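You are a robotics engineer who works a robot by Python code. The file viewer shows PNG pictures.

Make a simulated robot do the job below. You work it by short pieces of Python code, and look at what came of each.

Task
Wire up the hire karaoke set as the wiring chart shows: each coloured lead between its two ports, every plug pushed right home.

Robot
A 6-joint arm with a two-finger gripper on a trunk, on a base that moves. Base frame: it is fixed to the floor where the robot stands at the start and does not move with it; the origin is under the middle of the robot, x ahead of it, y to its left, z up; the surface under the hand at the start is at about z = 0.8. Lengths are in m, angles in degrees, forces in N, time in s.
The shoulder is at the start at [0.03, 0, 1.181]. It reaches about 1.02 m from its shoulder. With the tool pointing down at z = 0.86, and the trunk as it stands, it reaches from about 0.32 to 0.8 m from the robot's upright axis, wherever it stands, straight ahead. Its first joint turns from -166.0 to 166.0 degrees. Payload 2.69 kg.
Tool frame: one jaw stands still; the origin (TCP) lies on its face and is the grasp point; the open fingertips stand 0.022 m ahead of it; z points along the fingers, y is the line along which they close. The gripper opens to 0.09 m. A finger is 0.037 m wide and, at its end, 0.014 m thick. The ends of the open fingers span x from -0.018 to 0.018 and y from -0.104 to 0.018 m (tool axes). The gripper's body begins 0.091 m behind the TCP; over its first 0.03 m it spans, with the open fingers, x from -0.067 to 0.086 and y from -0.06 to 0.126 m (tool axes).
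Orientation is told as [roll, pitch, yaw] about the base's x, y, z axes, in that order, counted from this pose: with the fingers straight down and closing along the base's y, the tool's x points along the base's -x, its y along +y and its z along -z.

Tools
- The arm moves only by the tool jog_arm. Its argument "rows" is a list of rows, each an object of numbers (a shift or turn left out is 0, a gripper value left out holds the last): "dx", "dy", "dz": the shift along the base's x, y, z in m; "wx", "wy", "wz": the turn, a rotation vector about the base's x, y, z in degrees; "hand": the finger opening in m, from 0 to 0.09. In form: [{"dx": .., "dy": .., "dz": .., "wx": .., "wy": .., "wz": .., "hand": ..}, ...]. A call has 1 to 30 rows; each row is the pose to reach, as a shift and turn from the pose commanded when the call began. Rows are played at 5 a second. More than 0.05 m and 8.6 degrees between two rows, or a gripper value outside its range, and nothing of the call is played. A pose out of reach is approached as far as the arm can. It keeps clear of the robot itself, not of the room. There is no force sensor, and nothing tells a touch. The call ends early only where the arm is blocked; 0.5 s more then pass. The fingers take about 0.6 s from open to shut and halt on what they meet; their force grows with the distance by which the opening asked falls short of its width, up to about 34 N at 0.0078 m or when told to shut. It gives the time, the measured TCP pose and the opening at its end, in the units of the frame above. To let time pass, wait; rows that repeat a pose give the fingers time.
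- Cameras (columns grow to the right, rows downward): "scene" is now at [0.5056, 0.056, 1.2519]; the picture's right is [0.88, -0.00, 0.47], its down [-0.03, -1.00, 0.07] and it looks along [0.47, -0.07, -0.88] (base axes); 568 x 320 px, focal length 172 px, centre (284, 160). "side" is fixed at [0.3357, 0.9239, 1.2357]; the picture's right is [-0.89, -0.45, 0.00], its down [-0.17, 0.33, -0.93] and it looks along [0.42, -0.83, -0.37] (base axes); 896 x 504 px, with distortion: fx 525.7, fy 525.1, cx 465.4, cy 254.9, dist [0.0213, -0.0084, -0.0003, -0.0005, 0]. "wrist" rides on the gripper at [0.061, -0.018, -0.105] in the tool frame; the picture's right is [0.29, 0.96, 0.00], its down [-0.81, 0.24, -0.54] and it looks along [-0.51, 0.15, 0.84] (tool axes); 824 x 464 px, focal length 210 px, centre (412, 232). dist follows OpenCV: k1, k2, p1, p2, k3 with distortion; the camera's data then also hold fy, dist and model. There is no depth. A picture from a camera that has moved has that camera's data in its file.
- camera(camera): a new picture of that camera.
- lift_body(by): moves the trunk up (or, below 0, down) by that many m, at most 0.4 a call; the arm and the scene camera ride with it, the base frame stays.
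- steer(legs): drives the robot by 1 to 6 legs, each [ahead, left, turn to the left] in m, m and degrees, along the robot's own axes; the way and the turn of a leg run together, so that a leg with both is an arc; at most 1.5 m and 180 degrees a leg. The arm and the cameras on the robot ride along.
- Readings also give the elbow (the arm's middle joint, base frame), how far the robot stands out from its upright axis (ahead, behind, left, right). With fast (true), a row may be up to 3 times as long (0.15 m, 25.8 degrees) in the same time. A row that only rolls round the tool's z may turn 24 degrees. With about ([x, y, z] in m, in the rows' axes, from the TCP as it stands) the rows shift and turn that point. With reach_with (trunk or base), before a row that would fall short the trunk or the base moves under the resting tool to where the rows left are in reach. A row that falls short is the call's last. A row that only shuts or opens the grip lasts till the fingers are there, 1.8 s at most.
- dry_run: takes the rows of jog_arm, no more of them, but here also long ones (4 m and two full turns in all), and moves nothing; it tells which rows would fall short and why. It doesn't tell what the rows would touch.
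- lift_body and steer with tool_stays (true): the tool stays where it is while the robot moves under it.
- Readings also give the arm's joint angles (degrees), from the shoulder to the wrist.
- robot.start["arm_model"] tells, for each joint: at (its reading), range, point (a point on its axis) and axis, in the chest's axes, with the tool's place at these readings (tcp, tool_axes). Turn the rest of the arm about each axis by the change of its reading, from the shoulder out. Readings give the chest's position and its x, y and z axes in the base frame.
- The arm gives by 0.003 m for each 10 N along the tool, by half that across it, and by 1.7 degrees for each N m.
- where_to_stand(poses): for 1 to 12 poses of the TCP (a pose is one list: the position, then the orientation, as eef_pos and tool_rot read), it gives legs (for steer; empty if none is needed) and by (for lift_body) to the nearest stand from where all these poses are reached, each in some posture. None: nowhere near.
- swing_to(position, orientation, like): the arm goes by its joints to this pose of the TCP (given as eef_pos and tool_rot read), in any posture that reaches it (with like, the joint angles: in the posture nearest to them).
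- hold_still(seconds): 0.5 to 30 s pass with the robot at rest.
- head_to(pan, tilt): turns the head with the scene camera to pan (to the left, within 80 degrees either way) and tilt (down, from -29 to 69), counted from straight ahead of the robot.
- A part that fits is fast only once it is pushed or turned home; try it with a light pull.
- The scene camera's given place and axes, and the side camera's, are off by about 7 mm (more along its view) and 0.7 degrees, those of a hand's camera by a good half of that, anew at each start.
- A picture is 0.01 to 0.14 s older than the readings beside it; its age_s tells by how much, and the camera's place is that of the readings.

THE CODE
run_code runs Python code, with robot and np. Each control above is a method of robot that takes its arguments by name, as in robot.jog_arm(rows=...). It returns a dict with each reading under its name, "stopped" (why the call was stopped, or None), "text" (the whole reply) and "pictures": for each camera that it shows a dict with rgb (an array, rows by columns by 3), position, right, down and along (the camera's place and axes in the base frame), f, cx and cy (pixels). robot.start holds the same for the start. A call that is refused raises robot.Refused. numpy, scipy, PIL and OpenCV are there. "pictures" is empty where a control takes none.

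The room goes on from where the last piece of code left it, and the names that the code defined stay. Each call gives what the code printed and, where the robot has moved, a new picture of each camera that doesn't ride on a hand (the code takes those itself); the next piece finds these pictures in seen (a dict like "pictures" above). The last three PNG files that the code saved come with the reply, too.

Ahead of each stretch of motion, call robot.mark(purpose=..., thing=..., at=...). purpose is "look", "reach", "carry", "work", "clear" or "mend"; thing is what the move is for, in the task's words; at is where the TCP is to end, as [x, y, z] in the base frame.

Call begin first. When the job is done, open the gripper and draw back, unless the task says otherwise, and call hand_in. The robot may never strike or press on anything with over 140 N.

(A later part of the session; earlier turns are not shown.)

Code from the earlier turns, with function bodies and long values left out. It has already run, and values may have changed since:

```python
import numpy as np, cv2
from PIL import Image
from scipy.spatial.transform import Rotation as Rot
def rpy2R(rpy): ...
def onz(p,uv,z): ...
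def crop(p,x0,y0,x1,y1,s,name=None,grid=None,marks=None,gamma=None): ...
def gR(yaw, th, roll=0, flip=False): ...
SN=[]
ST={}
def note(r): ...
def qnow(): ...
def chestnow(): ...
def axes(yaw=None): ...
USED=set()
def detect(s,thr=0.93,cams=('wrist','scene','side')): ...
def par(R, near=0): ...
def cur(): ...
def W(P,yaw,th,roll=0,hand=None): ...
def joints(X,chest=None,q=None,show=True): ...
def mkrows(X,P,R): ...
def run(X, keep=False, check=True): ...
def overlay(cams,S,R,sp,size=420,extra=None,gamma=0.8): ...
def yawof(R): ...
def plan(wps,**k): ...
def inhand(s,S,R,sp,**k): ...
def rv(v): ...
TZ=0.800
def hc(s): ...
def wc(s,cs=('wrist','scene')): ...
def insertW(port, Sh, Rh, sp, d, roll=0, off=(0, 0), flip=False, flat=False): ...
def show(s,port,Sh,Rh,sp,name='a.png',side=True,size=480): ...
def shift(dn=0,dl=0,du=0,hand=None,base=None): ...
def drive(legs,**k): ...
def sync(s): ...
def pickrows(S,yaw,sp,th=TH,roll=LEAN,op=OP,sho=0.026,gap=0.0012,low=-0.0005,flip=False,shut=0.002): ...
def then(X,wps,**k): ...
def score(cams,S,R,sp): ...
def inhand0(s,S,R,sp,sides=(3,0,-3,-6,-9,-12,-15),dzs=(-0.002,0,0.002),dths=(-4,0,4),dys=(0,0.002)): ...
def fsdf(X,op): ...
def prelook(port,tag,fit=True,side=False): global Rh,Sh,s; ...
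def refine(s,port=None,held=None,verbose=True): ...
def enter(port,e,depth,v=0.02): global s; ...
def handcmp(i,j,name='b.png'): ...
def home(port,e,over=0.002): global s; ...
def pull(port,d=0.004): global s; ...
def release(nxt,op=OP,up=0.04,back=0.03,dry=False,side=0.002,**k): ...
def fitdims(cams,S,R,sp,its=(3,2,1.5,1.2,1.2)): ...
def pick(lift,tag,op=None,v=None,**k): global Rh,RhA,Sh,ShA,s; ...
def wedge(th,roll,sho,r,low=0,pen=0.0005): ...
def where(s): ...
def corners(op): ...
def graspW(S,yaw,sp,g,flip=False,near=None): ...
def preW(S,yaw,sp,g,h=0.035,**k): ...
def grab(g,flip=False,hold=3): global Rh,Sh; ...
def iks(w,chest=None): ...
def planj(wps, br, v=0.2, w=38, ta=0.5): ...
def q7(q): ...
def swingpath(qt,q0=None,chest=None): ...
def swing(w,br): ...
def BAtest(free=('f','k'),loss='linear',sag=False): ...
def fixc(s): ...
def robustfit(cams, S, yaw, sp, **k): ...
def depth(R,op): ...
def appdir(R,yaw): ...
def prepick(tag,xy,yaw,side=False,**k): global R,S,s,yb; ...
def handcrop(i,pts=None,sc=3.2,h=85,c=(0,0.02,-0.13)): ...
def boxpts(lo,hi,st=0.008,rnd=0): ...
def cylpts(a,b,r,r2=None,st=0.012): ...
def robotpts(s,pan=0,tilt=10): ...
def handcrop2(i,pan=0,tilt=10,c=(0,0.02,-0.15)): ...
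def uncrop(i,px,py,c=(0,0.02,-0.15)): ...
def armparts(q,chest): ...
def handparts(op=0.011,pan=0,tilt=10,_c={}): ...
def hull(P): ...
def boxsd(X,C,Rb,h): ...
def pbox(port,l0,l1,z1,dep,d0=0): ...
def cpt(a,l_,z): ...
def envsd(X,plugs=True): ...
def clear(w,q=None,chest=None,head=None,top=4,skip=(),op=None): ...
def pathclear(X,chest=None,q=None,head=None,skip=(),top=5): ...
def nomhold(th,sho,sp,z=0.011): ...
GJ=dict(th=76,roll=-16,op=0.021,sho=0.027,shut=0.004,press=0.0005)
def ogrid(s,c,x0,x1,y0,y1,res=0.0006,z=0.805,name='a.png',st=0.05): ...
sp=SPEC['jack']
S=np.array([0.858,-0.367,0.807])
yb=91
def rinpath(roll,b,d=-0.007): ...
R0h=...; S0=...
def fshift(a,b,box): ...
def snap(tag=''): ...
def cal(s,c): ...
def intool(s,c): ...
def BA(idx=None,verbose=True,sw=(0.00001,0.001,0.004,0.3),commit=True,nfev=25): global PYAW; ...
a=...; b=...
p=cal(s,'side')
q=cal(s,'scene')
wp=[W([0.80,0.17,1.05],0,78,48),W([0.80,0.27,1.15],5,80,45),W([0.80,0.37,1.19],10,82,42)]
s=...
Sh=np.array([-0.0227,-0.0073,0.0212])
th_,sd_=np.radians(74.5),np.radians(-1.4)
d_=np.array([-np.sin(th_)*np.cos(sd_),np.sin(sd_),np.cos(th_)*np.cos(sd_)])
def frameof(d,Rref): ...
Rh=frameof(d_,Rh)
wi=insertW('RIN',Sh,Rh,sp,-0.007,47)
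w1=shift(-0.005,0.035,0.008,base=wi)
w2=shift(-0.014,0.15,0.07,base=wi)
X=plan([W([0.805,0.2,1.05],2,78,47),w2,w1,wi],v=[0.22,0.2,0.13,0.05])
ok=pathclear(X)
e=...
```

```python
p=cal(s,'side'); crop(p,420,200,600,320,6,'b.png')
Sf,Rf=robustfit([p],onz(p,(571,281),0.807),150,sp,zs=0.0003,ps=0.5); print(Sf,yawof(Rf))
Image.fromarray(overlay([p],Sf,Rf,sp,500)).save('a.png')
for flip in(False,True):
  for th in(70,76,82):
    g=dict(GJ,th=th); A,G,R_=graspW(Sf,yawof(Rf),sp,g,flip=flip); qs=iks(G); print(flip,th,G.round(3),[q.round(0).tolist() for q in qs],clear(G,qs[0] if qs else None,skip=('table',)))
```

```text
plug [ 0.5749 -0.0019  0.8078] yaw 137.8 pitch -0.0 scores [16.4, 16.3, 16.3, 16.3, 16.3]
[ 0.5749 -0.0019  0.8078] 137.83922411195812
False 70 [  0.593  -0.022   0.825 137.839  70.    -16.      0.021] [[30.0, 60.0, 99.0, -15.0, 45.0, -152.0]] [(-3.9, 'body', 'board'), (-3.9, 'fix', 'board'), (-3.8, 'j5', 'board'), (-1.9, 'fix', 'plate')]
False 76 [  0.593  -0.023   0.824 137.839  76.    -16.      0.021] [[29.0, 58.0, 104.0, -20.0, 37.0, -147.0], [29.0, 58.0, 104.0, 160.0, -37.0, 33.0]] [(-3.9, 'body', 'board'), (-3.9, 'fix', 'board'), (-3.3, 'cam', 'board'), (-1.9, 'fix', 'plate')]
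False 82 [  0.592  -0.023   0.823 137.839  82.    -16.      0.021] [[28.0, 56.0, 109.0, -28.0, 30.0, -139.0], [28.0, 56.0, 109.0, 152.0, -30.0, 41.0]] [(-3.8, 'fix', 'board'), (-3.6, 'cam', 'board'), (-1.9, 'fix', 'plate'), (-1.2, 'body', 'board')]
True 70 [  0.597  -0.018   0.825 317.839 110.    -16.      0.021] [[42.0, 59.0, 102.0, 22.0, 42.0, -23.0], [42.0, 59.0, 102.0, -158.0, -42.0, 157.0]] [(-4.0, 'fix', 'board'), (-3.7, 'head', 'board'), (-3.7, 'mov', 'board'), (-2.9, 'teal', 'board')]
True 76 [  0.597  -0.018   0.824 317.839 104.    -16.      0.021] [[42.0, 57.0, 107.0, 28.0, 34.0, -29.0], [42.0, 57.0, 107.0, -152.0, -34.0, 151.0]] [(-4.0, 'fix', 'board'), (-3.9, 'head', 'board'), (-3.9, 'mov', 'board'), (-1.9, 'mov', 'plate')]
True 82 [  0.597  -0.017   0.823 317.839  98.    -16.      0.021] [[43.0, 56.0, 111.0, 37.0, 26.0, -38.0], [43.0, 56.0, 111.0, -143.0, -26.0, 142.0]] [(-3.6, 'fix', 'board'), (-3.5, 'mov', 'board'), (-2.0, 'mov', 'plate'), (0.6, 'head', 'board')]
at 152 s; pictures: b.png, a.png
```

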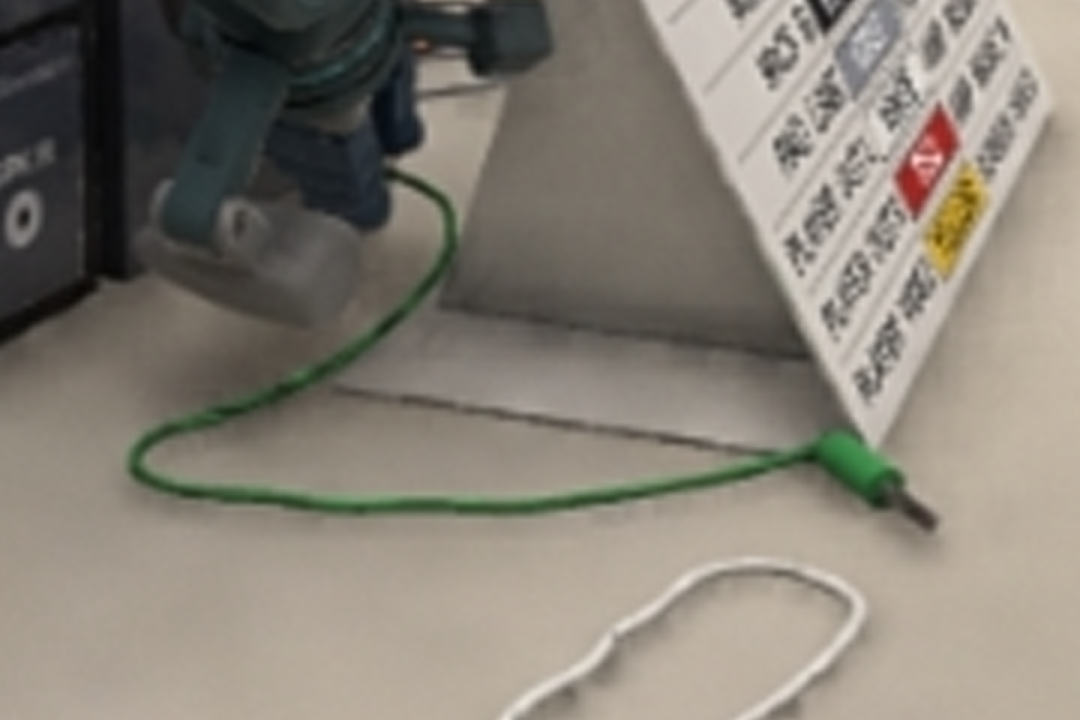

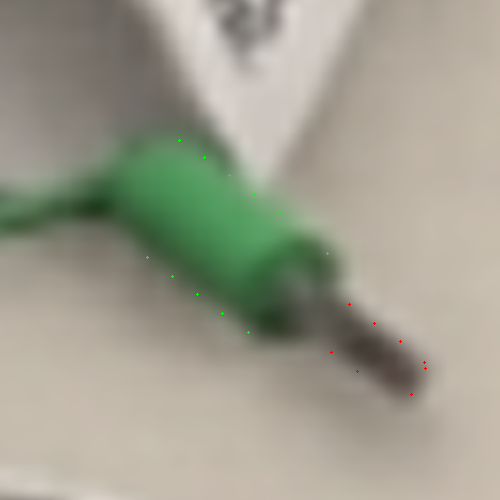

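```python
robot.mark(purpose='work',thing='green plug into RIGHT IN',at=[float(v) for v in insertW('RIN',Sh,Rh,sp,0.0298,47)[:3]])
e2=enter('RIN',e,0.006); show(s,'RIN',Sh,Rh,sp,side=False,size=520); a,b=inhand(s,Sh,Rh,sp,rngs=(2,1.5,1.2))
```

```text
t 153.3 P [0.8355, -0.1222, 0.8411] err(n,l,u) mm [-1.8 -0.8 -0.2] ang err [-0.2  0.   0. ] w 0.0111 q [ 18.  68.  86. -98.  38.  68.] chest z 1.2086
 tip rel. port (in,left,up) mm [ 4.34  0.22 -0.46] axis yaw,pitch,roll [  0.4  -0.5 -50.9]
 fit n [(18, 27), (0, 30)] med res 0.16 sig [0.29 0.17 0.27] [0.  0.5 0.4]
 in hand S [-21.1  -7.2  19.8] theta 72.7 side -1.4 tip [-49.5  -8.   28.6]
at 153 s; pictures: scene, side, a.png
```

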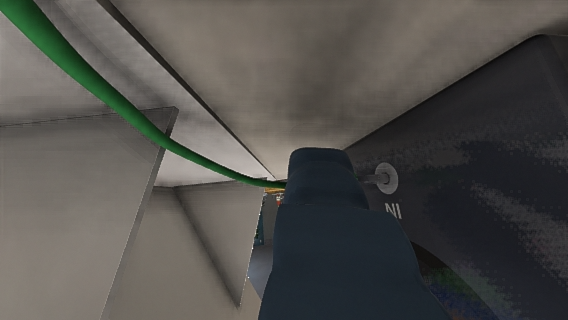

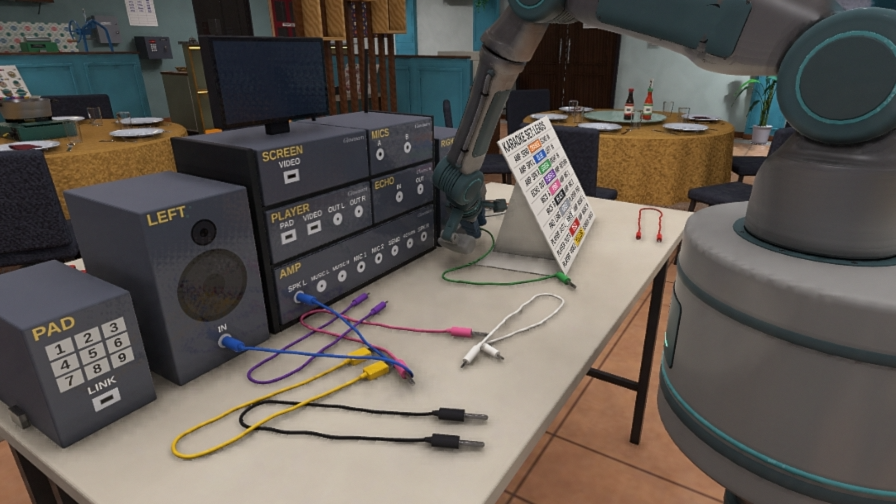

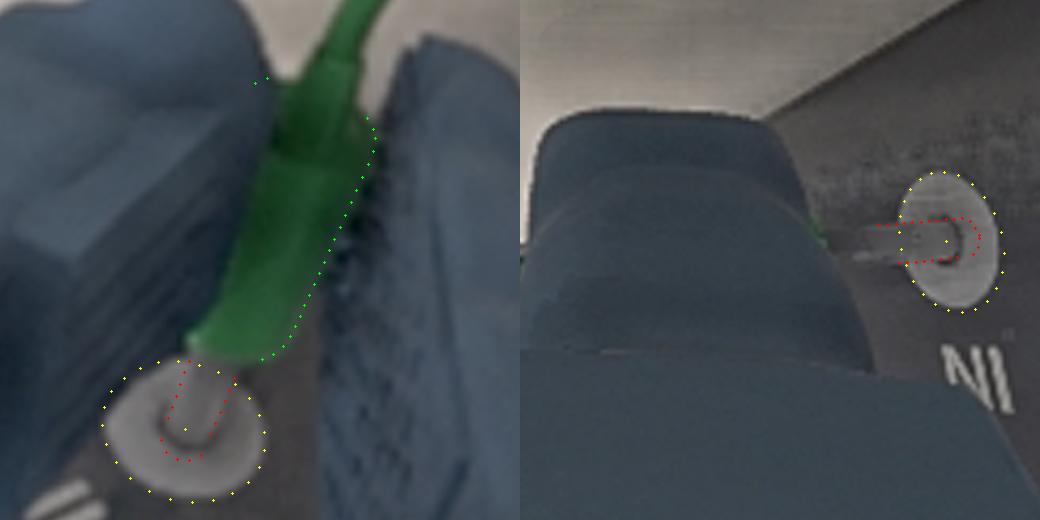

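```python
e3=home('RIN',e2,0.003); show(s,'RIN',Sh,Rh,sp,side=False,size=520,name='a.png'); i0=len(SN)-1; handcmp(i0-1,i0)
```

```text
t 155.0 P [0.8597, -0.1246, 0.841] err(n,l,u) mm [-6.  -0.9 -0.3] ang err [0.2 0.5 0.2] w 0.0111 q [ 18.  71.  79. -92.  38.  60.] chest z 1.2094
 tip rel. port (in,left,up) mm [28.98 -0.44 -0.31] axis yaw,pitch,roll [  0.3  -0.9 -50.9]
at 155 s; pictures: scene, side, a.png, b.png
```

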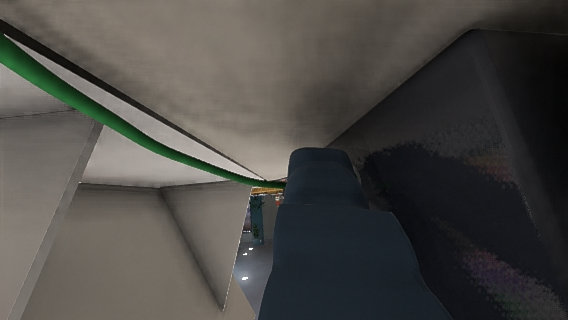

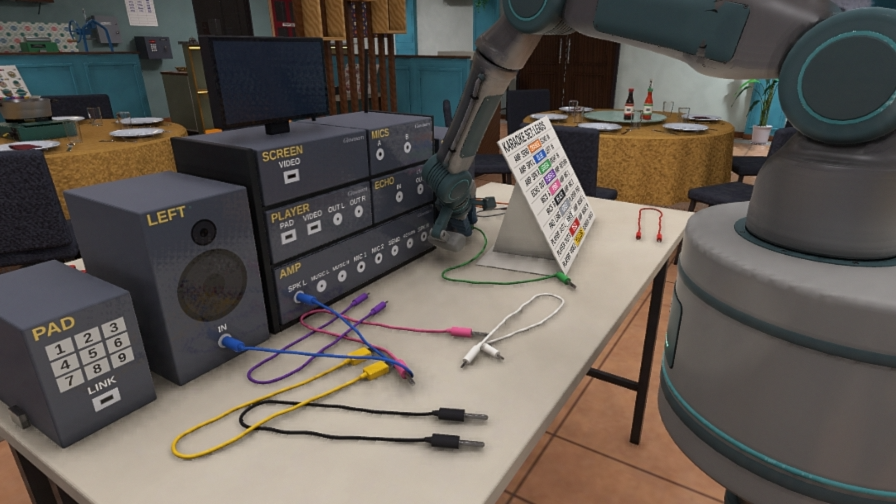

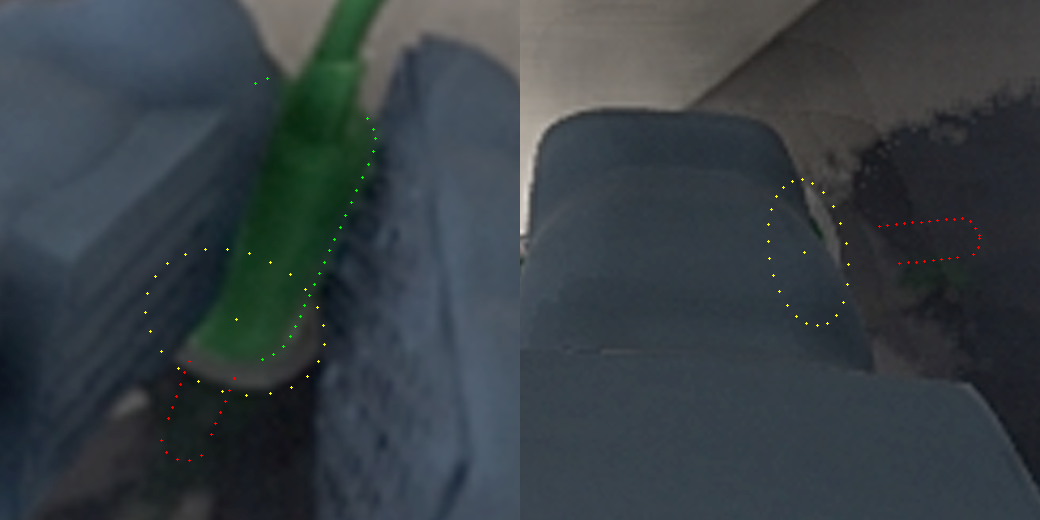

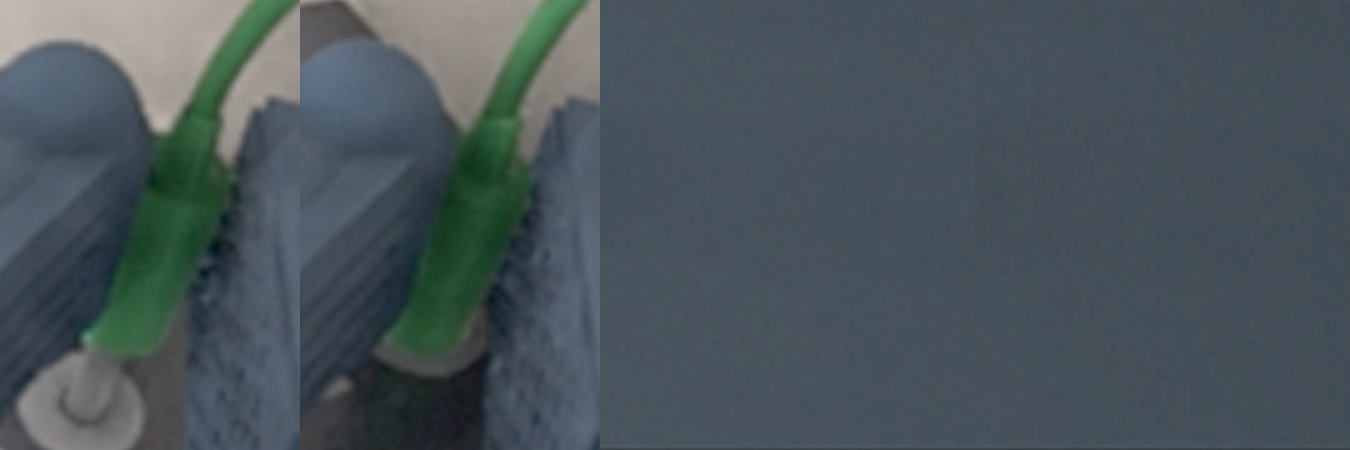

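```python
e4=pull('RIN',0.007)
def handcmp(i,j,name='b.png'):
    Image.fromarray(np.hstack([crop(SN[k]['wrist'],365,185,435,285,5,gamma=0.6) for k in(i,j)]+[crop(SN[k]['scene'],335,150,405,210,8.33,gamma=0.6)[:500,:350] if False else cv2.resize(crop(SN[k]['scene'],335,140,405,220,6,gamma=0.6),(437,500)) for k in(i,j)])).save(name)
handcmp(len(SN)-2,len(SN)-1)
p=cal(s,'side'); Sf,Rf=robustfit([p],Sf[:2],yawof(Rf),sp,zs=0.0003,ps=0.5)
```

```text
t 155.8 P [0.8596, -0.1243, 0.8412] err(n,l,u) mm [ 0.9 -0.6 -0.1] ang err [0.4 0.1 0.1] w 0.0111 q [ 18.  70.  80. -94.  38.  62.] chest z 1.209
 tip rel. port (in,left,up) mm [29.14  0.27  0.  ] axis yaw,pitch,roll [  0.8  -0.6 -50.9]
 plug [ 0.5749 -0.002   0.8078] yaw 137.7 pitch -0.0 scores [16.2, 16.0, 15.8, 15.8, 15.8]
at 156 s; pictures: scene, side, b.png
```

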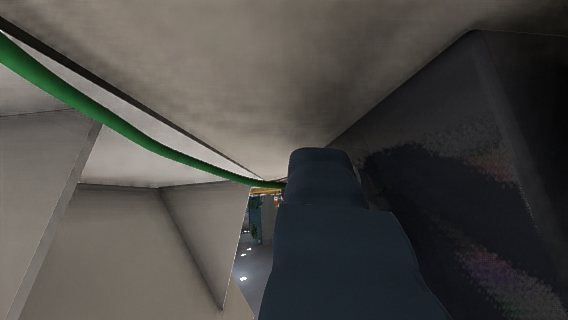

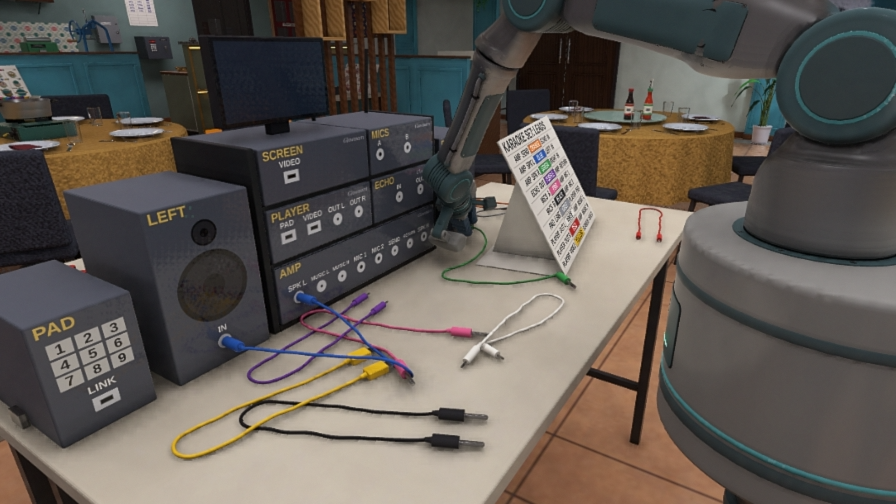

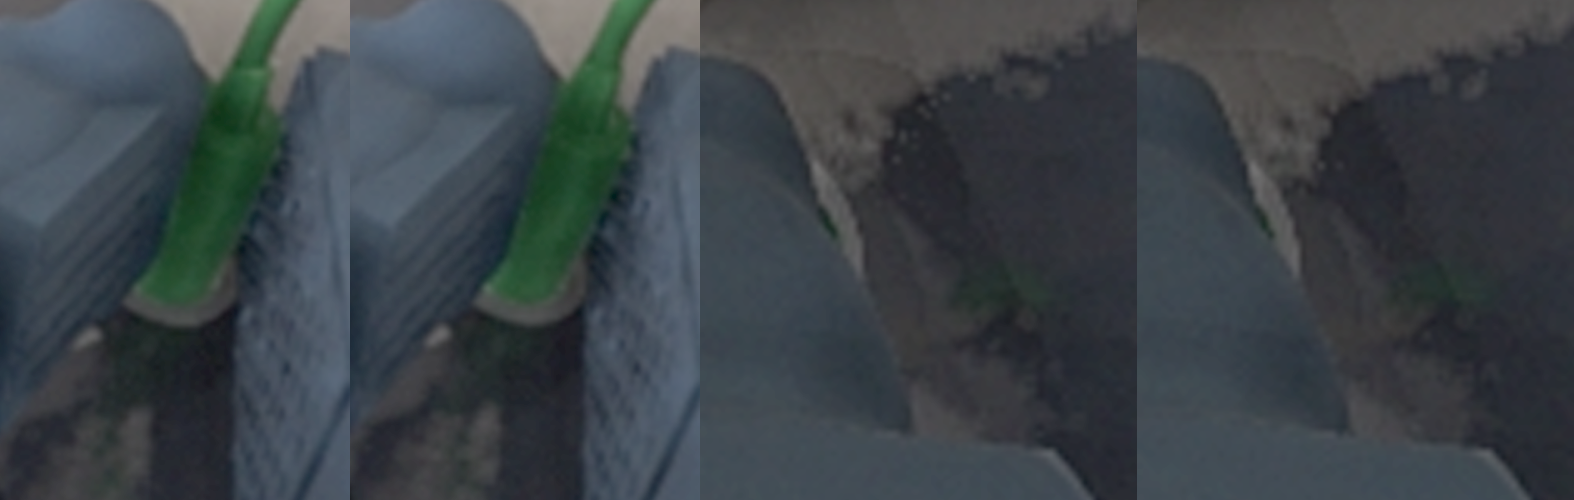

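```python
USED.add('RIN')
def relwps(op=0.022,out=0.04,back=0.015,side=0.002):
    c,P,R=cur(); n=axes()[0]; z=-(R[:,2]-n*(R[:,2]@n)); z/=np.linalg.norm(z); y=R[:,1]-n*(R[:,1]@n); y/=np.linalg.norm(y)
    def mk_(dz,dn,dy): w=c.copy(); w[:3]+=z*dz-n*dn+y*dy; w[6]=op; return w
    return np.array([mk_(0,0,0),mk_(0,0,0.001)]),[mk_(0.014,0.002,side),mk_(out,back,side+0.001)]
def relplan(nxt,v,op=0.022,out=0.04,back=0.015,side=0.002,**k):
    X0,w=relwps(op,out,back,side); h=ST['hand']; ST['hand']=op
    try: X=plan(w+list(nxt),v=[0.06,0.12]+list(np.broadcast_to(v,len(nxt))),**k)
    finally: ST['hand']=h
    return np.vstack([X0,X])
ybf=yawof(Rf); a_,l_,u_=axes(ybf)
for ch in (chestnow(),(chestnow()[0]-[0,0,0.17],chestnow()[1])):
  for th,sho,roll in((90,0,-14),(96,-0.002,-14),(102,-0.002,-14),(96,-0.006,-14),(96,0.004,-14)):
    g=dict(GJ,th=th,sho=sho,roll=roll,op=0.024); A,G,R_=graspW(Sf,ybf,sp,g); qs=iks(A,ch); print(th,sho,roll,A.round(3),[q.round(0).tolist() for q in qs],clear(A,qs[0] if qs else None,ch,skip=('table',)))
for d in ((0.04,0.05),(0.05,0.08),(0.05,0.1),(0.03,0.1),(0.07,0.1)):
    A,G,R_=graspW(Sf+[d[0],d[1],0],ybf,sp,GJ); qs=iks(A); print(d,[q.round(0).tolist() for q in qs],clear(A,qs[0] if qs else None,skip=('table',)))
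```

```text
90 0 -14 [  0.571  -0.006   0.823 137.671  90.    -14.      0.024] [[28.0, 53.0, 120.0, -53.0, 17.0, -113.0], [28.0, 53.0, 120.0, 127.0, -17.0, 67.0]] [(-3.9, 'cam', 'board'), (5.2, 'fix', 'board'), (8.9, 'fix', 'plate'), (22.5, 'mov', 'board')]
96 -0.002 -14 [  0.57   -0.004   0.825 137.671  96.    -14.      0.024] [[27.0, 52.0, 124.0, -86.0, 15.0, -80.0], [27.0, 52.0, 124.0, 94.0, -15.0, 100.0]] [(4.8, 'cam', 'board'), (6.4, 'fix', 'board'), (9.2, 'fix', 'plate'), (23.6, 'mov', 'board')]
102 -0.002 -14 [  0.57   -0.004   0.826 137.671 102.    -14.      0.024] [[26.0, 52.0, 128.0, -116.0, 18.0, -49.0], [26.0, 52.0, 128.0, 64.0, -18.0, 131.0]] [(6.1, 'fix', 'board'), (9.3, 'fix', 'plate'), (20.0, 'cam', 'board'), (23.4, 'mov', 'board')]
96 -0.006 -14 [  0.567  -0.001   0.825 137.671  96.    -14.      0.024] [[27.0, 52.0, 125.0, -88.0, 15.0, -78.0], [27.0, 52.0, 125.0, 92.0, -15.0, 102.0]] [(8.0, 'cam', 'board'), (10.0, 'fix', 'board'), (13.0, 'fix', 'plate'), (26.5, 'mov', 'board')]
96 0.004 -14 [  0.575  -0.008   0.825 137.671  96.    -14.      0.024] [[27.0, 52.0, 123.0, -83.0, 15.0, -83.0], [27.0, 52.0, 123.0, 97.0, -15.0, 97.0]] [(1.1, 'cam', 'board'), (2.0, 'fix', 'board'), (4.3, 'fix', 'plate'), (19.6, 'mov', 'board')]
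90 0 -14 [  0.571  -0.006   0.823 137.671  90.    -14.      0.024] [[28.0, 29.0, 125.0, -26.0, 32.0, -143.0], [28.0, 29.0, 125.0, 154.0, -32.0, 37.0]] [(-3.9, 'cam', 'board'), (5.2, 'fix', 'board'), (8.9, 'fix', 'plate'), (22.5, 'mov', 'board')]
96 -0.002 -14 [  0.57   -0.004   0.825 137.671  96.    -14.      0.024] [[27.0, 27.0, 129.0, -37.0, 26.0, -132.0], [27.0, 27.0, 129.0, 143.0, -26.0, 48.0]] [(4.8, 'cam', 'board'), (6.4, 'fix', 'board'), (9.2, 'fix', 'plate'), (23.6, 'mov', 'board')]
102 -0.002 -14 [  0.57   -0.004   0.826 137.671 102.    -14.      0.024] [[26.0, 26.0, 133.0, 127.0, -21.0, 65.0], [26.0, 26.0, 133.0, -53.0, 21.0, -115.0]] [(6.1, 'fix', 'board'), (9.3, 'fix', 'plate'), (20.0, 'cam', 'board'), (23.4, 'mov', 'board')]
96 -0.006 -14 [  0.567  -0.001   0.825 137.671  96.    -14.      0.024] [[27.0, 27.0, 130.0, -37.0, 26.0, -132.0], [27.0, 27.0, 130.0, 143.0, -26.0, 48.0]] [(8.0, 'cam', 'board'), (10.0, 'fix', 'board'), (13.0, 'fix', 'plate'), (26.5, 'mov', 'board')]
96 0.004 -14 [  0.575  -0.008   0.825 137.671  96.    -14.      0.024] [[27.0, 28.0, 128.0, -36.0, 26.0, -133.0], [27.0, 28.0, 128.0, 144.0, -26.0, 47.0]] [(1.1, 'cam', 'board'), (2.0, 'fix', 'board'), (4.3, 'fix', 'plate'), (19.6, 'mov', 'board')]
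(0.04, 0.05) [[22.0, 58.0, 102.0, -16.0, 40.0, -145.0]] [(-3.8, 'head', 'board'), (0.9, 'j5', 'board'), (10.2, 'body', 'board'), (18.1, 'fix', 'board')]
(0.05, 0.08) [[19.0, 58.0, 102.0, -14.0, 40.0, -143.0]] [(-3.8, 'head', 'board'), (30.6, 'j5', 'board'), (41.1, 'body', 'board'), (49.1, 'fix', 'board')]
(0.05, 0.1) [[17.0, 58.0, 103.0, -13.0, 39.0, -141.0]] [(12.0, 'head', 'board'), (50.7, 'j5', 'board'), (60.7, 'body', 'board'), (68.6, 'fix', 'board')]
(0.03, 0.1) [[17.0, 57.0, 107.0, -14.0, 36.0, -141.0]] [(21.2, 'head', 'board'), (48.2, 'j5', 'board'), (60.7, 'body', 'board'), (68.0, 'fix', 'board')]
(0.07, 0.1) [[16.0, 59.0, 100.0, -12.0, 42.0, -142.0]] [(3.7, 'head', 'board'), (52.5, 'j5', 'board'), (62.5, 'body', 'board'), (69.6, 'fore', 'board')]
at 156 s; pictures: none, as the robot has not moved
```

```python
for dz in (0,-0.2):
  ch=(chestnow()[0]+[0,0,dz],chestnow()[1])
  for th,sho,roll,dy in((91,0,-22,0),(91,0,-22,10),(91,-0.004,-22,8),(92,-0.004,-18,8),(91,-0.02,-20,0),(91,-0.02,-20,10),(88,-0.004,-22,12)):
    g=dict(GJ,th=th,sho=sho,roll=roll,op=0.024); A,G,R_=graspW(Sf,ybf+dy,sp,g); qs=[q for q in iks(A,ch) if q[4]>0]; print(th,sho,roll,dy,[q.round(0).tolist() for q in qs],clear(A,qs[0] if qs else None,ch,skip=('table',),top=3))
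```

```text
91 0 -22 0 [[23.0, 54.0, 119.0, -59.0, 25.0, -104.0]] [(0.8, 'cam', 'board'), (7.1, 'fix', 'board'), (10.0, 'fix', 'plate')]
91 0 -22 10 [[23.0, 54.0, 121.0, -71.0, 23.0, -101.0]] [(5.5, 'fix', 'board'), (8.9, 'fix', 'plate'), (12.4, 'cam', 'board')]
91 -0.004 -22 8 [[23.0, 53.0, 121.0, -70.0, 23.0, -100.0]] [(9.4, 'fix', 'board'), (11.3, 'cam', 'board'), (12.3, 'fix', 'plate')]
92 -0.004 -18 8 [[25.0, 53.0, 123.0, -75.0, 19.0, -97.0]] [(6.3, 'cam', 'board'), (8.2, 'fix', 'board'), (11.1, 'fix', 'plate')]
91 -0.02 -20 0 [[23.0, 53.0, 122.0, -64.0, 22.0, -99.0]] [(6.9, 'cam', 'board'), (25.0, 'fix', 'board'), (28.6, 'fix', 'plate')]
91 -0.02 -20 10 [[23.0, 53.0, 125.0, -78.0, 20.0, -94.0]] [(21.1, 'cam', 'board'), (23.0, 'fix', 'board'), (26.4, 'fix', 'plate')]
88 -0.004 -22 12 [[23.0, 54.0, 120.0, -64.0, 24.0, -109.0]] [(9.4, 'fix', 'board'), (12.2, 'fix', 'plate'), (14.3, 'cam', 'board')]
91 0 -22 0 [[23.0, 27.0, 123.0, -33.0, 41.0, -134.0]] [(0.8, 'cam', 'board'), (7.1, 'fix', 'board'), (10.0, 'fix', 'plate')]
91 0 -22 10 [[23.0, 25.0, 126.0, -38.0, 37.0, -139.0]] [(5.5, 'fix', 'board'), (8.9, 'fix', 'plate'), (12.4, 'cam', 'board')]
91 -0.004 -22 8 [[23.0, 25.0, 126.0, -37.0, 38.0, -137.0]] [(9.4, 'fix', 'board'), (11.3, 'cam', 'board'), (12.3, 'fix', 'plate')]
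92 -0.004 -18 8 [[25.0, 24.0, 127.0, -34.0, 34.0, -142.0]] [(6.3, 'cam', 'board'), (8.2, 'fix', 'board'), (11.1, 'fix', 'plate')]
91 -0.02 -20 0 [[23.0, 24.0, 127.0, -32.0, 38.0, -134.0]] [(6.9, 'cam', 'board'), (25.0, 'fix', 'board'), (28.6, 'fix', 'plate')]
91 -0.02 -20 10 [[23.0, 23.0, 130.0, -37.0, 35.0, -140.0]] [(21.1, 'cam', 'board'), (23.0, 'fix', 'board'), (26.4, 'fix', 'plate')]
88 -0.004 -22 12 [[23.0, 26.0, 125.0, -35.0, 40.0, -143.0]] [(9.4, 'fix', 'board'), (12.2, 'fix', 'plate'), (14.3, 'cam', 'board')]
at 156 s; pictures: none, as the robot has not moved
```

```python
GT=dict(GJ,th=90,sho=-0.004,roll=-22,op=0.024)
pw=preW(Sf,ybf+8,sp,GT,0.04,near=100); print(pw.round(3))
X=relplan([W([0.825,0.02,0.925],-3,75,46),W([0.74,0.13,0.98],30,72,28),W([0.64,0.12,0.95],95,76,-6),W([0.595,0.06,0.9],138,86,-20),pw],[0.18,0.2,0.2,0.18,0.12],op=0.024,out=0.035,w=50)
pathclear(X,skip=('RIN',),top=8); print(joints(X,show=False)[1][:,3:].round(0).T)
```

```text
[  0.579   0.011   0.865 145.671  90.    -22.      0.024]
rows 29 ok False qmin [   5.   32.   80. -417.   10.   62.] qmax [ 22.  70. 131. -91.  42. 249.] step [ 4.  6.  8. 50.  6. 39.] end [  21.   48.  122. -417.   26.  249.] err 0.0
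 clear [(7.1, 'fix', 'spkR', 0), (9.4, 'mov', 'spkR', 0), (10.5, 'teal', 'stack', 0), (10.6, 'teal', 'spkR', 0), (13.2, 'fix', 'table', 1), (21.3, 'cam', 'board', 28), (24.0, 'cam', 'wedge', 1), (24.5, 'fix', 'board', 28)]
[[ -94.  -93.  -93.  -93.  -93.  -93.  -94.  -93.  -91.  -93.  -99. -112. -127. -146. -176. -225. -274. -302. -319. -331. -341. -349. -358. -367. -377. -388.
  -398. -408. -415. -417.]
 [  38.   38.   38.   38.   39.   39.   40.   41.   42.   41.   37.   31.   25.   18.   13.   10.   12.   18.   25.   31.   35.   38.   39.   38.   36.   33.
    30.   27.   26.   26.]
 [  62.   62.   62.   62.   62.   64.   66.   68.   69.   72.   76.   84.   92.  103.  122.  160.  199.  217.  225.  228.  229.  230.  229.  229.  231.  234.
   238.  243.  247.  249.]]
at 156 s; pictures: none, as the robot has not moved
```

```python
def wl(P,yaw,lx,ly,hand=None):
    # hand whose top leans by lx (forward) and ly (left) degrees, spun to about yaw
    R=rv(np.radians([-ly,lx,0]))@gR(yaw,90,0); return W(P,*par(R,yaw),hand)
X=relplan([W([0.825,0.02,0.925],-3,77,46),wl([0.76,0.11,0.96],35,0,36),wl([0.67,0.11,0.94],90,8,27),wl([0.605,0.06,0.9],135,12,20),pw],[0.18,0.2,0.2,0.18,0.12],op=0.024,out=0.035,w=55)
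ok=pathclear(X,skip=('RIN',),top=8); print(joints(X,show=False)[1][:,3:].round(0).T)
if ok:
    robot.mark(purpose='reach',thing='second green plug',at=[float(v) for v in pw[:3]])
    run(X); prepick('green2 pre',Sf[:2],ybf); Image.fromarray(s['wrist']['rgb']).resize((1236,696),Image.LANCZOS).save('w.png')
```

```text
rows 27 ok True qmin [  -0.   41.   80.  -94.   26. -111.] qmax [ 21.  70. 123. -47.  42.  67.] step [ 3.  3.  4.  8.  3. 15.] end [  21.   48.  122.  -57.   26. -111.] err 0.0
 clear [(7.1, 'fix', 'spkR', 0), (9.4, 'mov', 'spkR', 0), (10.5, 'teal', 'stack', 0), (10.6, 'teal', 'spkR', 0), (13.2, 'fix', 'table', 1), (21.3, 'cam', 'board', 26), (24.0, 'cam', 'wedge', 1), (24.5, 'fix', 'board', 26)]
[[ -94.  -93.  -93.  -93.  -93.  -93.  -93.  -91.  -89.  -85.  -80.  -72.  -64.  -58.  -55.  -53.  -50.  -47.  -47.  -48.  -48.  -48.  -47.  -49.  -52.  -55.
   -57.  -57.]
 [  38.   38.   38.   38.   39.   39.   40.   41.   42.   42.   41.   39.   40.   42.   41.   38.   36.   36.   37.   35.   32.   30.   29.   29.   28.   27.
    26.   26.]
 [  62.   62.   62.   62.   62.   64.   65.   66.   67.   65.   57.   44.   29.   16.    5.   -8.  -21.  -34.  -45.  -55.  -67.  -80.  -92. -100. -105. -108.
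  -111. -111.]]
Traceback (most recent call last):
  File "code108", line 8, in <module>
    run(X); prepick('green2 pre',Sf[:2],ybf); Image.fromarray(s['wrist']['rgb']).resize((1236,696),Image.LANCZOS).save('w.png')
    ~~~^^^
  File "code14", line 52, in run
    r=note(robot.jog_arm(rows=mkrows(ch,P,R))); P,R=ch[-1][:3].copy(),gR(*ch[-1][3:6]); ST['yaw']=ch[-1][3]; ST['hand']=ch[-1][6]
           ~~~~~~~~~~~~~^^^^^^^^^^^^^^^^^^^^^
Refused: row 11 steps farther than a row can; nothing moved
at 156 s; pictures: scene, side
```

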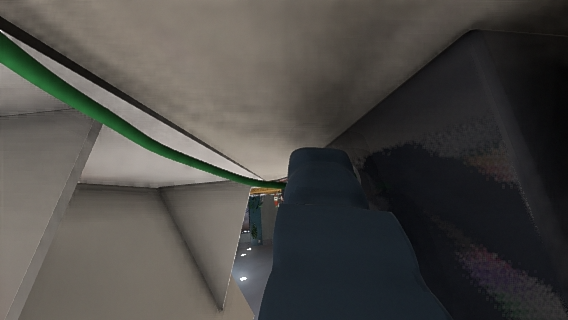

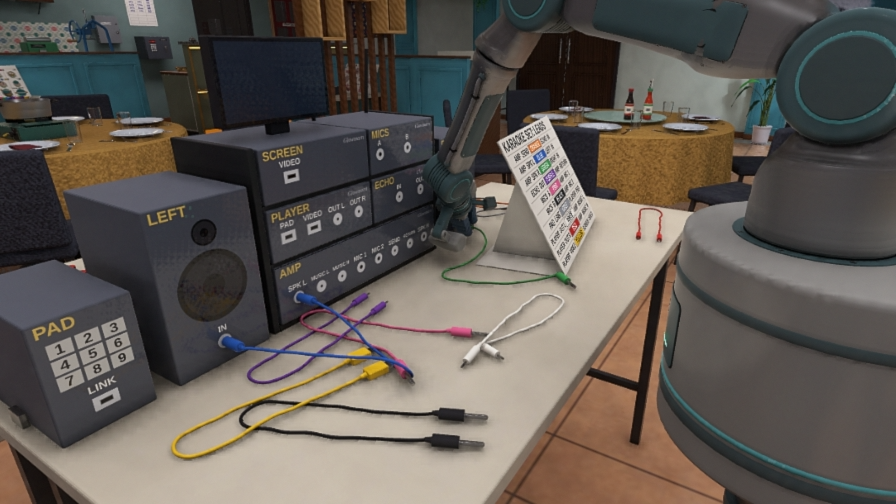

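```python
def run(X,keep=False,check=True):
    if check:
        ok,Q=joints(X,show=False)
        if not ok: joints(X); raise Exception('path not ok')
    c,P,R=cur(); nch=int(np.ceil(len(X)/30))
    for ch in np.array_split(X,nch):
        Rs=[R]+[gR(*x[3:6]) for x in ch]; Ps=np.vstack([P,ch[:,:3]])
        big=max(np.degrees(Rot.from_matrix(a.T@b).magnitude()) for a,b in zip(Rs[:-1],Rs[1:]))>8.4 or np.linalg.norm(np.diff(Ps,axis=0),axis=1).max()>0.049
        r=note(robot.jog_arm(rows=mkrows(ch,P,R),**({'fast':True} if big else {}))); P,R=ch[-1][:3].copy(),gR(*ch[-1][3:6]); ST['yaw']=ch[-1][3]; ST['hand']=ch[-1][6]
        if r['stopped']: ST['cmd']=None; print('STOPPED',r['text']); raise Exception('stopped')
    ST['cmd']=(P,R) if keep else None; ST['tgt']=X[-1].copy()
    er=np.array(r['eef_pos'])-P; n,l,u=axes()
    print('t %.1f'%r['clock'],'P',r['eef_pos'],'err(n,l,u) mm',(np.array([er@n,er@l,er[2]])*1000).round(1),'ang err',(par(rpy2R(r['tool_rot']),X[-1][3])-X[-1][3:6]).round(1),'w',r['width'],'q',qnow().round(0),'chest z',r['chest position'][2])
    return r
X=relplan([W([0.825,0.02,0.925],-3,77,46),wl([0.76,0.11,0.96],35,0,36),wl([0.67,0.11,0.94],90,8,27),wl([0.605,0.06,0.9],135,12,20),pw],[0.18,0.2,0.2,0.18,0.1],op=0.024,out=0.035,w=49); print(len(X))
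run(X); prepick('green2 pre',Sf[:2],ybf); Image.fromarray(s['wrist']['rgb']).resize((1236,696),Image.LANCZOS).save('w.png')
```

```text
29
t 162.2 P [0.5763, 0.0113, 0.8653] err(n,l,u) mm [-2.9 -0.4  0.5] ang err [ 0.3 -0.1  0.3] w 0.0241 q [  21.   48.  123.  -57.   25. -112.] chest z 1.2088
 plug [ 0.5738 -0.0026  0.8079] yaw 137.8 pitch -1.0 scores [19.7, 19.7, 19.7, 19.7, 19.7]
at 162 s; pictures: scene, side, a.png, w.png
```

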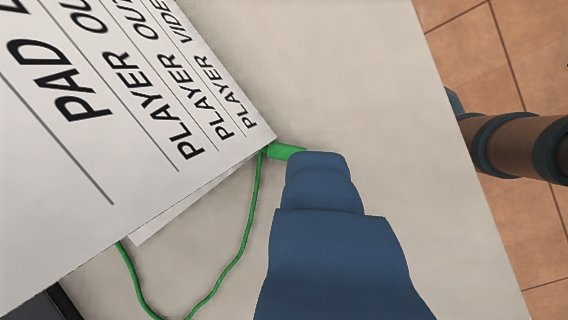

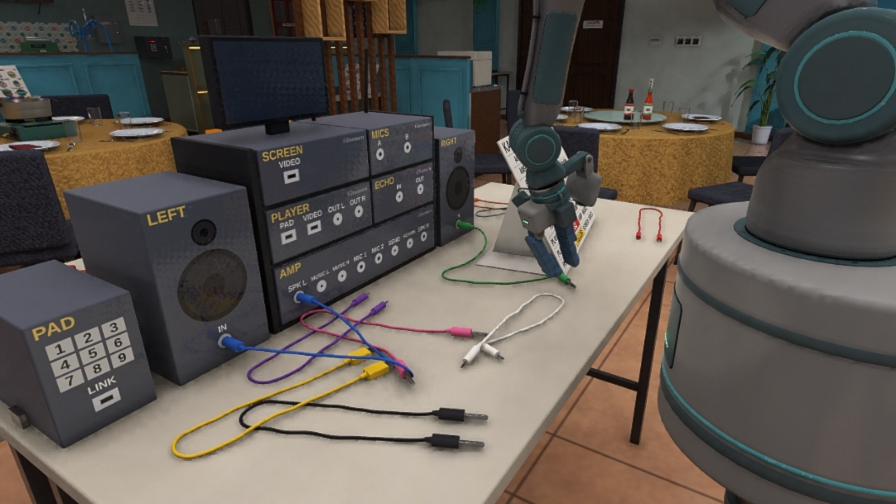

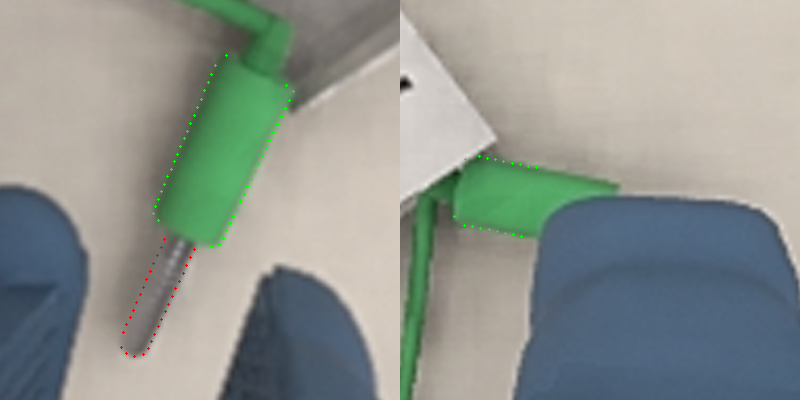

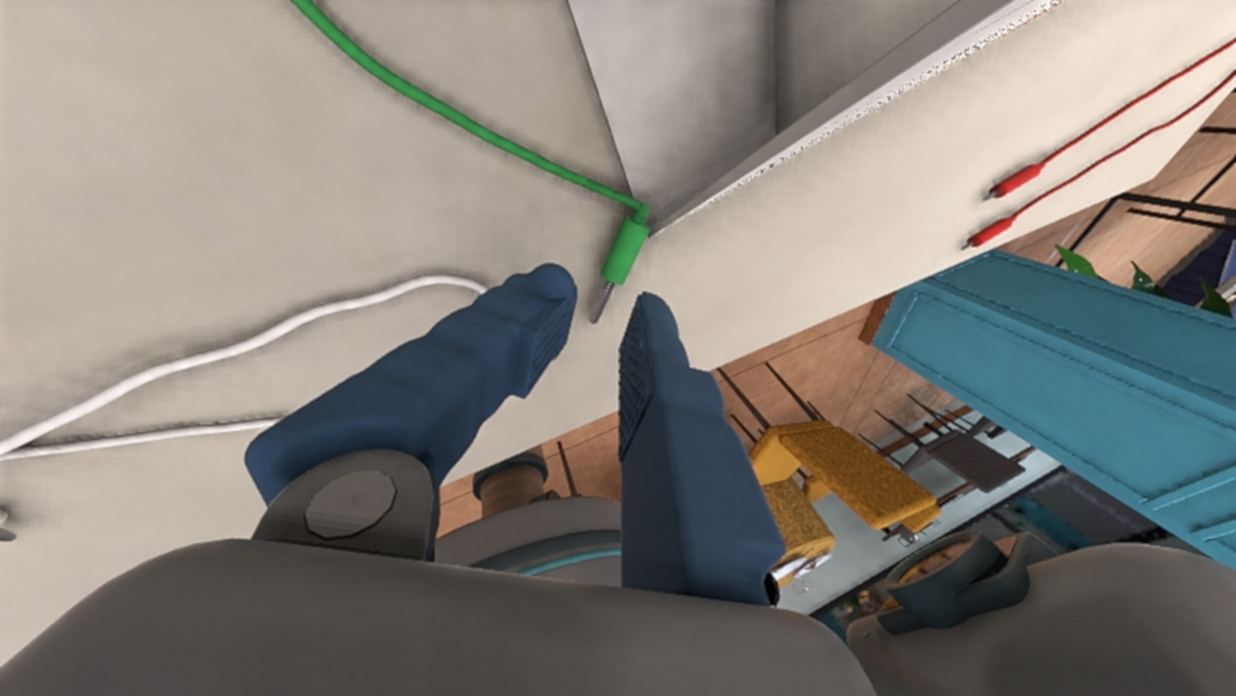

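```python
yb0=yb; yb=yb0+7; GT=dict(GJ,th=90,sho=-0.002,roll=-22,op=0.024,gap=0.0035,press=0.001)
sync(s); A,G,R_=graspW(S,yb,sp,GT,near=ST['yaw']); print(clear(A,iks(A)[0],skip=('table',)))
r=grab(GT)
if r['width']>0.008:
    c=cur()[0]; Gz=G[2]
    robot.mark(purpose='mend',thing='second green plug: to open table for a proper grip',at=[0.775,0.11,0.85])
    X=plan([W(c[:3]+[0.008,0.014,0.02],c[3],90,-22),wl([0.63,0.08,0.875],115,12,14),wl([0.70,0.13,0.88],55,12,0),W([0.765,0.12,0.86],5,90,-18)],v=[0.08,0.15,0.15,0.12],w=45)
    if pathclear(X,skip=('table',)):
        run(X); s=snap('green2 held'); Sh,Rh=inhand0(s,Sh,Rh,sp,sides=(8,4,0,-4,-8,-12)); Image.fromarray(s['wrist']['rgb']).resize((1236,696),Image.LANCZOS).save('w.png'); Image.fromarray(overlay(hc(s),Sh,Rh,sp,500)).save('a.png')
```

```text
[(5.1, 'cam', 'board'), (8.5, 'fix', 'board'), (11.2, 'fix', 'plate'), (25.1, 'mov', 'board')]
t 164.4 P [0.5706, -0.0025, 0.8241] err(n,l,u) mm [0.4 2.  4.7] ang err [-0.3  0.3 -0.2] w 0.0096 q [  23.   54.  120.  -66.   24. -103.] chest z 1.2089
rows 20 ok True qmin [  12.   49.   93.  -66.   24. -107.] qmax [ 23.  58. 120.  26.  42. -46.] step [2. 2. 3. 7. 2. 6.] end [ 19.  58.  93.  26.  40. -46.] err 0.0
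 clear [(6.1, 'fix', 'board', 0), (8.1, 'cam', 'board', 0), (10.0, 'fix', 'plate', 0), (16.8, 'mov', 'board', 0), (20.2, 'mov', 'plate', 0)]
t 169.2 P [0.7656, 0.1198, 0.8588] err(n,l,u) mm [ 0.6 -0.1 -1.2] ang err [-0.3  0.5 -0.3] w 0.0101 q [ 19.  57.  94.  26.  40. -46.] chest z 1.21
 scores [19.0, 18.9, 18.8]
 fit n [(72, 36), (34, 0)] med res 0.17 sig [0.08 0.07 0.1 ] [0.  0.2 0.2]
 in hand S [ 1.9 -6.7 14.9] theta 90.3 side 0.2 tip [-27.9  -6.6  14.8]
at 169 s; pictures: scene, side, w.png, a.png
```

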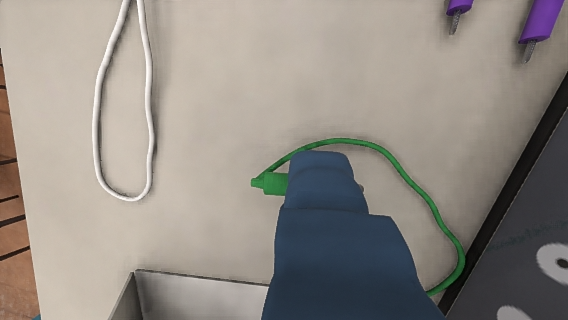

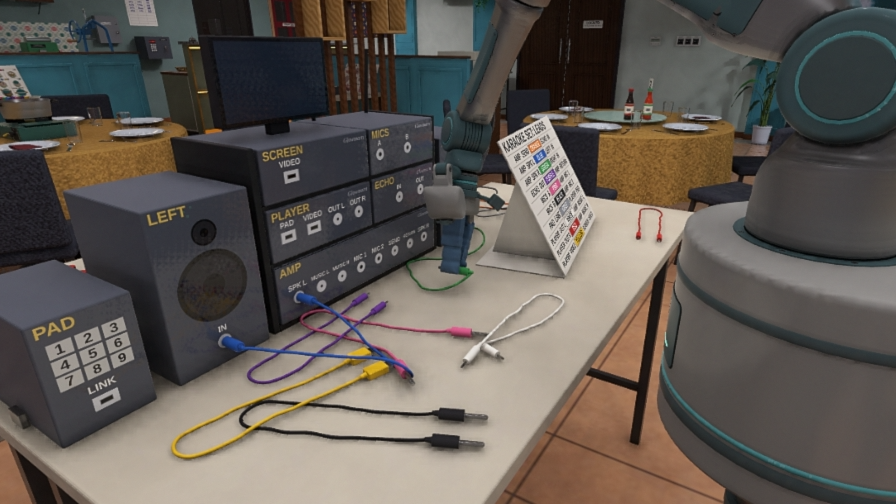

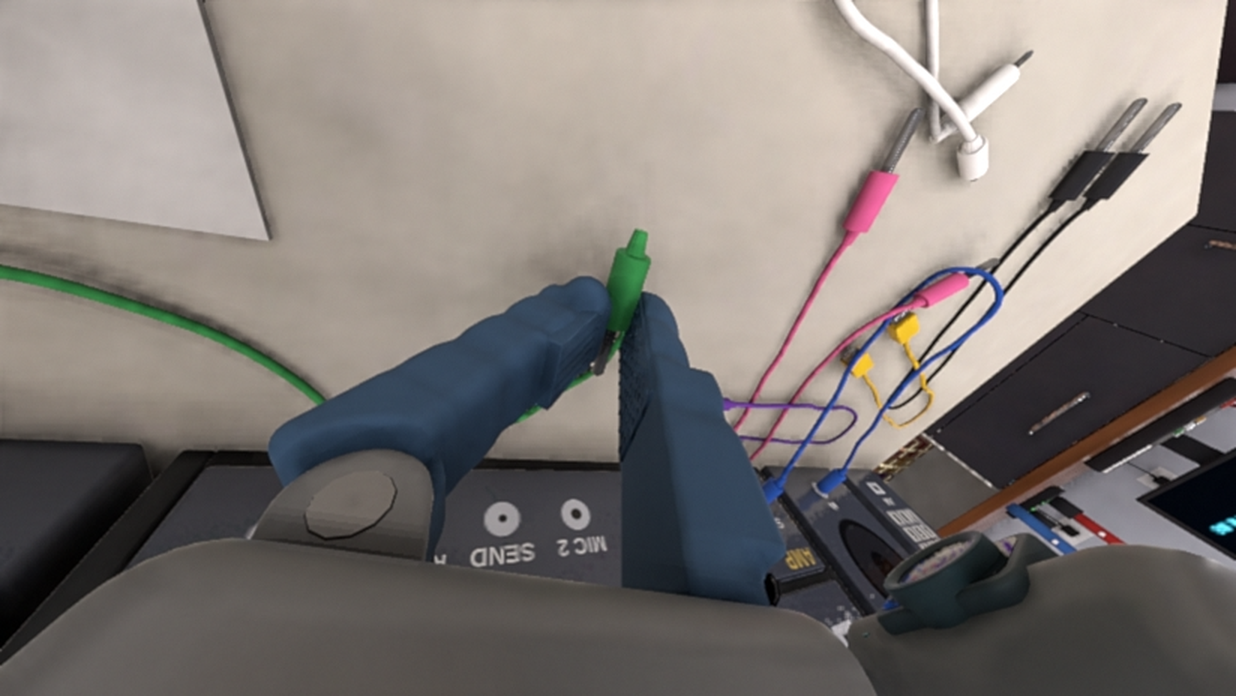

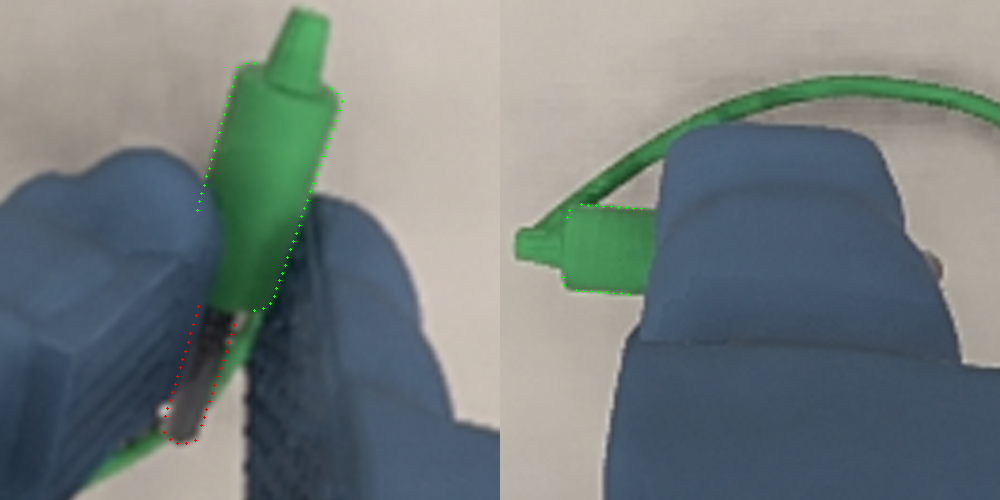

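```python
yb=108; R_=gR(yb,90,-16); St=np.array([0.715,0.158,TZ+0.0073+0.0004]); Pd=St-R_@Sh
print(Pd, depth(R_,0.0101), depth(R_,0.021))
D=W(Pd,yb,90,-16); 
X=plan([W([0.75,0.15,0.855],50,90,-16),W(Pd+[0.003,0,0.012],yb-4,90,-16),D],v=[0.12,0.12,0.04],w=45)
A,G,_=graspW(St,yb,sp,dict(GJ,gap=0.001)); A[2]+=0.001
o1=D.copy(); o1[6]=0.019; o1[2]+=0.001; o2=o1.copy(); o2[2]=max(o2[2],TZ+depth(R_,0.019)[1]+0.001); A[6]=0.019
X=np.vstack([X,o1,o2]); mid=(o2+A)/2; mid[2]+=0.001; X=then(X,[mid,A],v=0.05,w=25,ta=0.3); print(X[-9:].round(4))
if pathclear(X,skip=('table',)):
    robot.mark(purpose='mend',thing='second green plug: grip anew',at=[float(v) for v in A[:3]])
    run(X,keep=True); s=snap('green2 regrip'); detect(s,0.94); refine(s,verbose=False); cs=wc(s); S,R=robustfit(cs,St[:2],yb,sp,zs=0.001,ps=1); Image.fromarray(overlay(cs,S,R,sp,500)).save('a.png'); where(s)
    Image.fromarray(s['wrist']['rgb']).resize((1236,696),Image.LANCZOS).save('w.png')
```

```text
[0.7122 0.1591 0.8239] (np.float64(0.021147757310643018), np.float64(0.01884945296787699)) (np.float64(0.021147757310643018), np.float64(0.02323473963723381))
[[  0.7126   0.1591   0.8256 107.4507  90.     -16.       0.004 ]
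 [  0.7122   0.1591   0.8239 108.      90.     -16.       0.004 ]
 [  0.7122   0.1591   0.8249 108.      90.     -16.       0.019 ]
 [  0.7122   0.1591   0.8249 108.      90.     -16.       0.019 ]
 [  0.7129   0.1568   0.8253 108.      88.8303 -16.       0.019 ]
 [  0.715    0.1497   0.8266 108.      85.2731 -16.       0.019 ]
 [  0.7174   0.1413   0.8275 108.      81.032  -16.       0.019 ]
 [  0.7196   0.134    0.8278 108.      77.3296 -16.       0.019 ]
 [  0.7204   0.1314   0.8279 108.      76.     -16.       0.019 ]]
rows 22 ok True qmin [   6.   57.   89.  -11.   38. -124.] qmax [ 19.  63.  98.  26.  49. -46.] step [2. 1. 3. 5. 3. 6.] end [  14.   63.   89.    5.   49. -124.] err 0.0
 clear [(32.1, 'j5', 'board', 0), (46.8, 'body', 'board', 0), (50.5, 'cam', 'board', 1), (60.2, 'j5', 'stack', 4), (60.9, 'fore', 'board', 0)]
t 174.6 P [0.7201, 0.1324, 0.8289] err(n,l,u) mm [-0.4  1.   1. ] ang err [ 0.3 -0.3  0.3] w 0.0187 q [  14.   62.   90.    5.   49. -125.] chest z 1.2101
 plug [0.7148 0.1485 0.8081] yaw 111.5 pitch 0.2 scores [6.2, 5.8, 5.6, 4.4, 2.7]
 tool [0.7203 0.132  0.8291] cmd [0.7204 0.1314 0.8279] par [108.3  75.5 -15.8] w 0.0187
at 175 s; pictures: scene, side, a.png, w.png
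```

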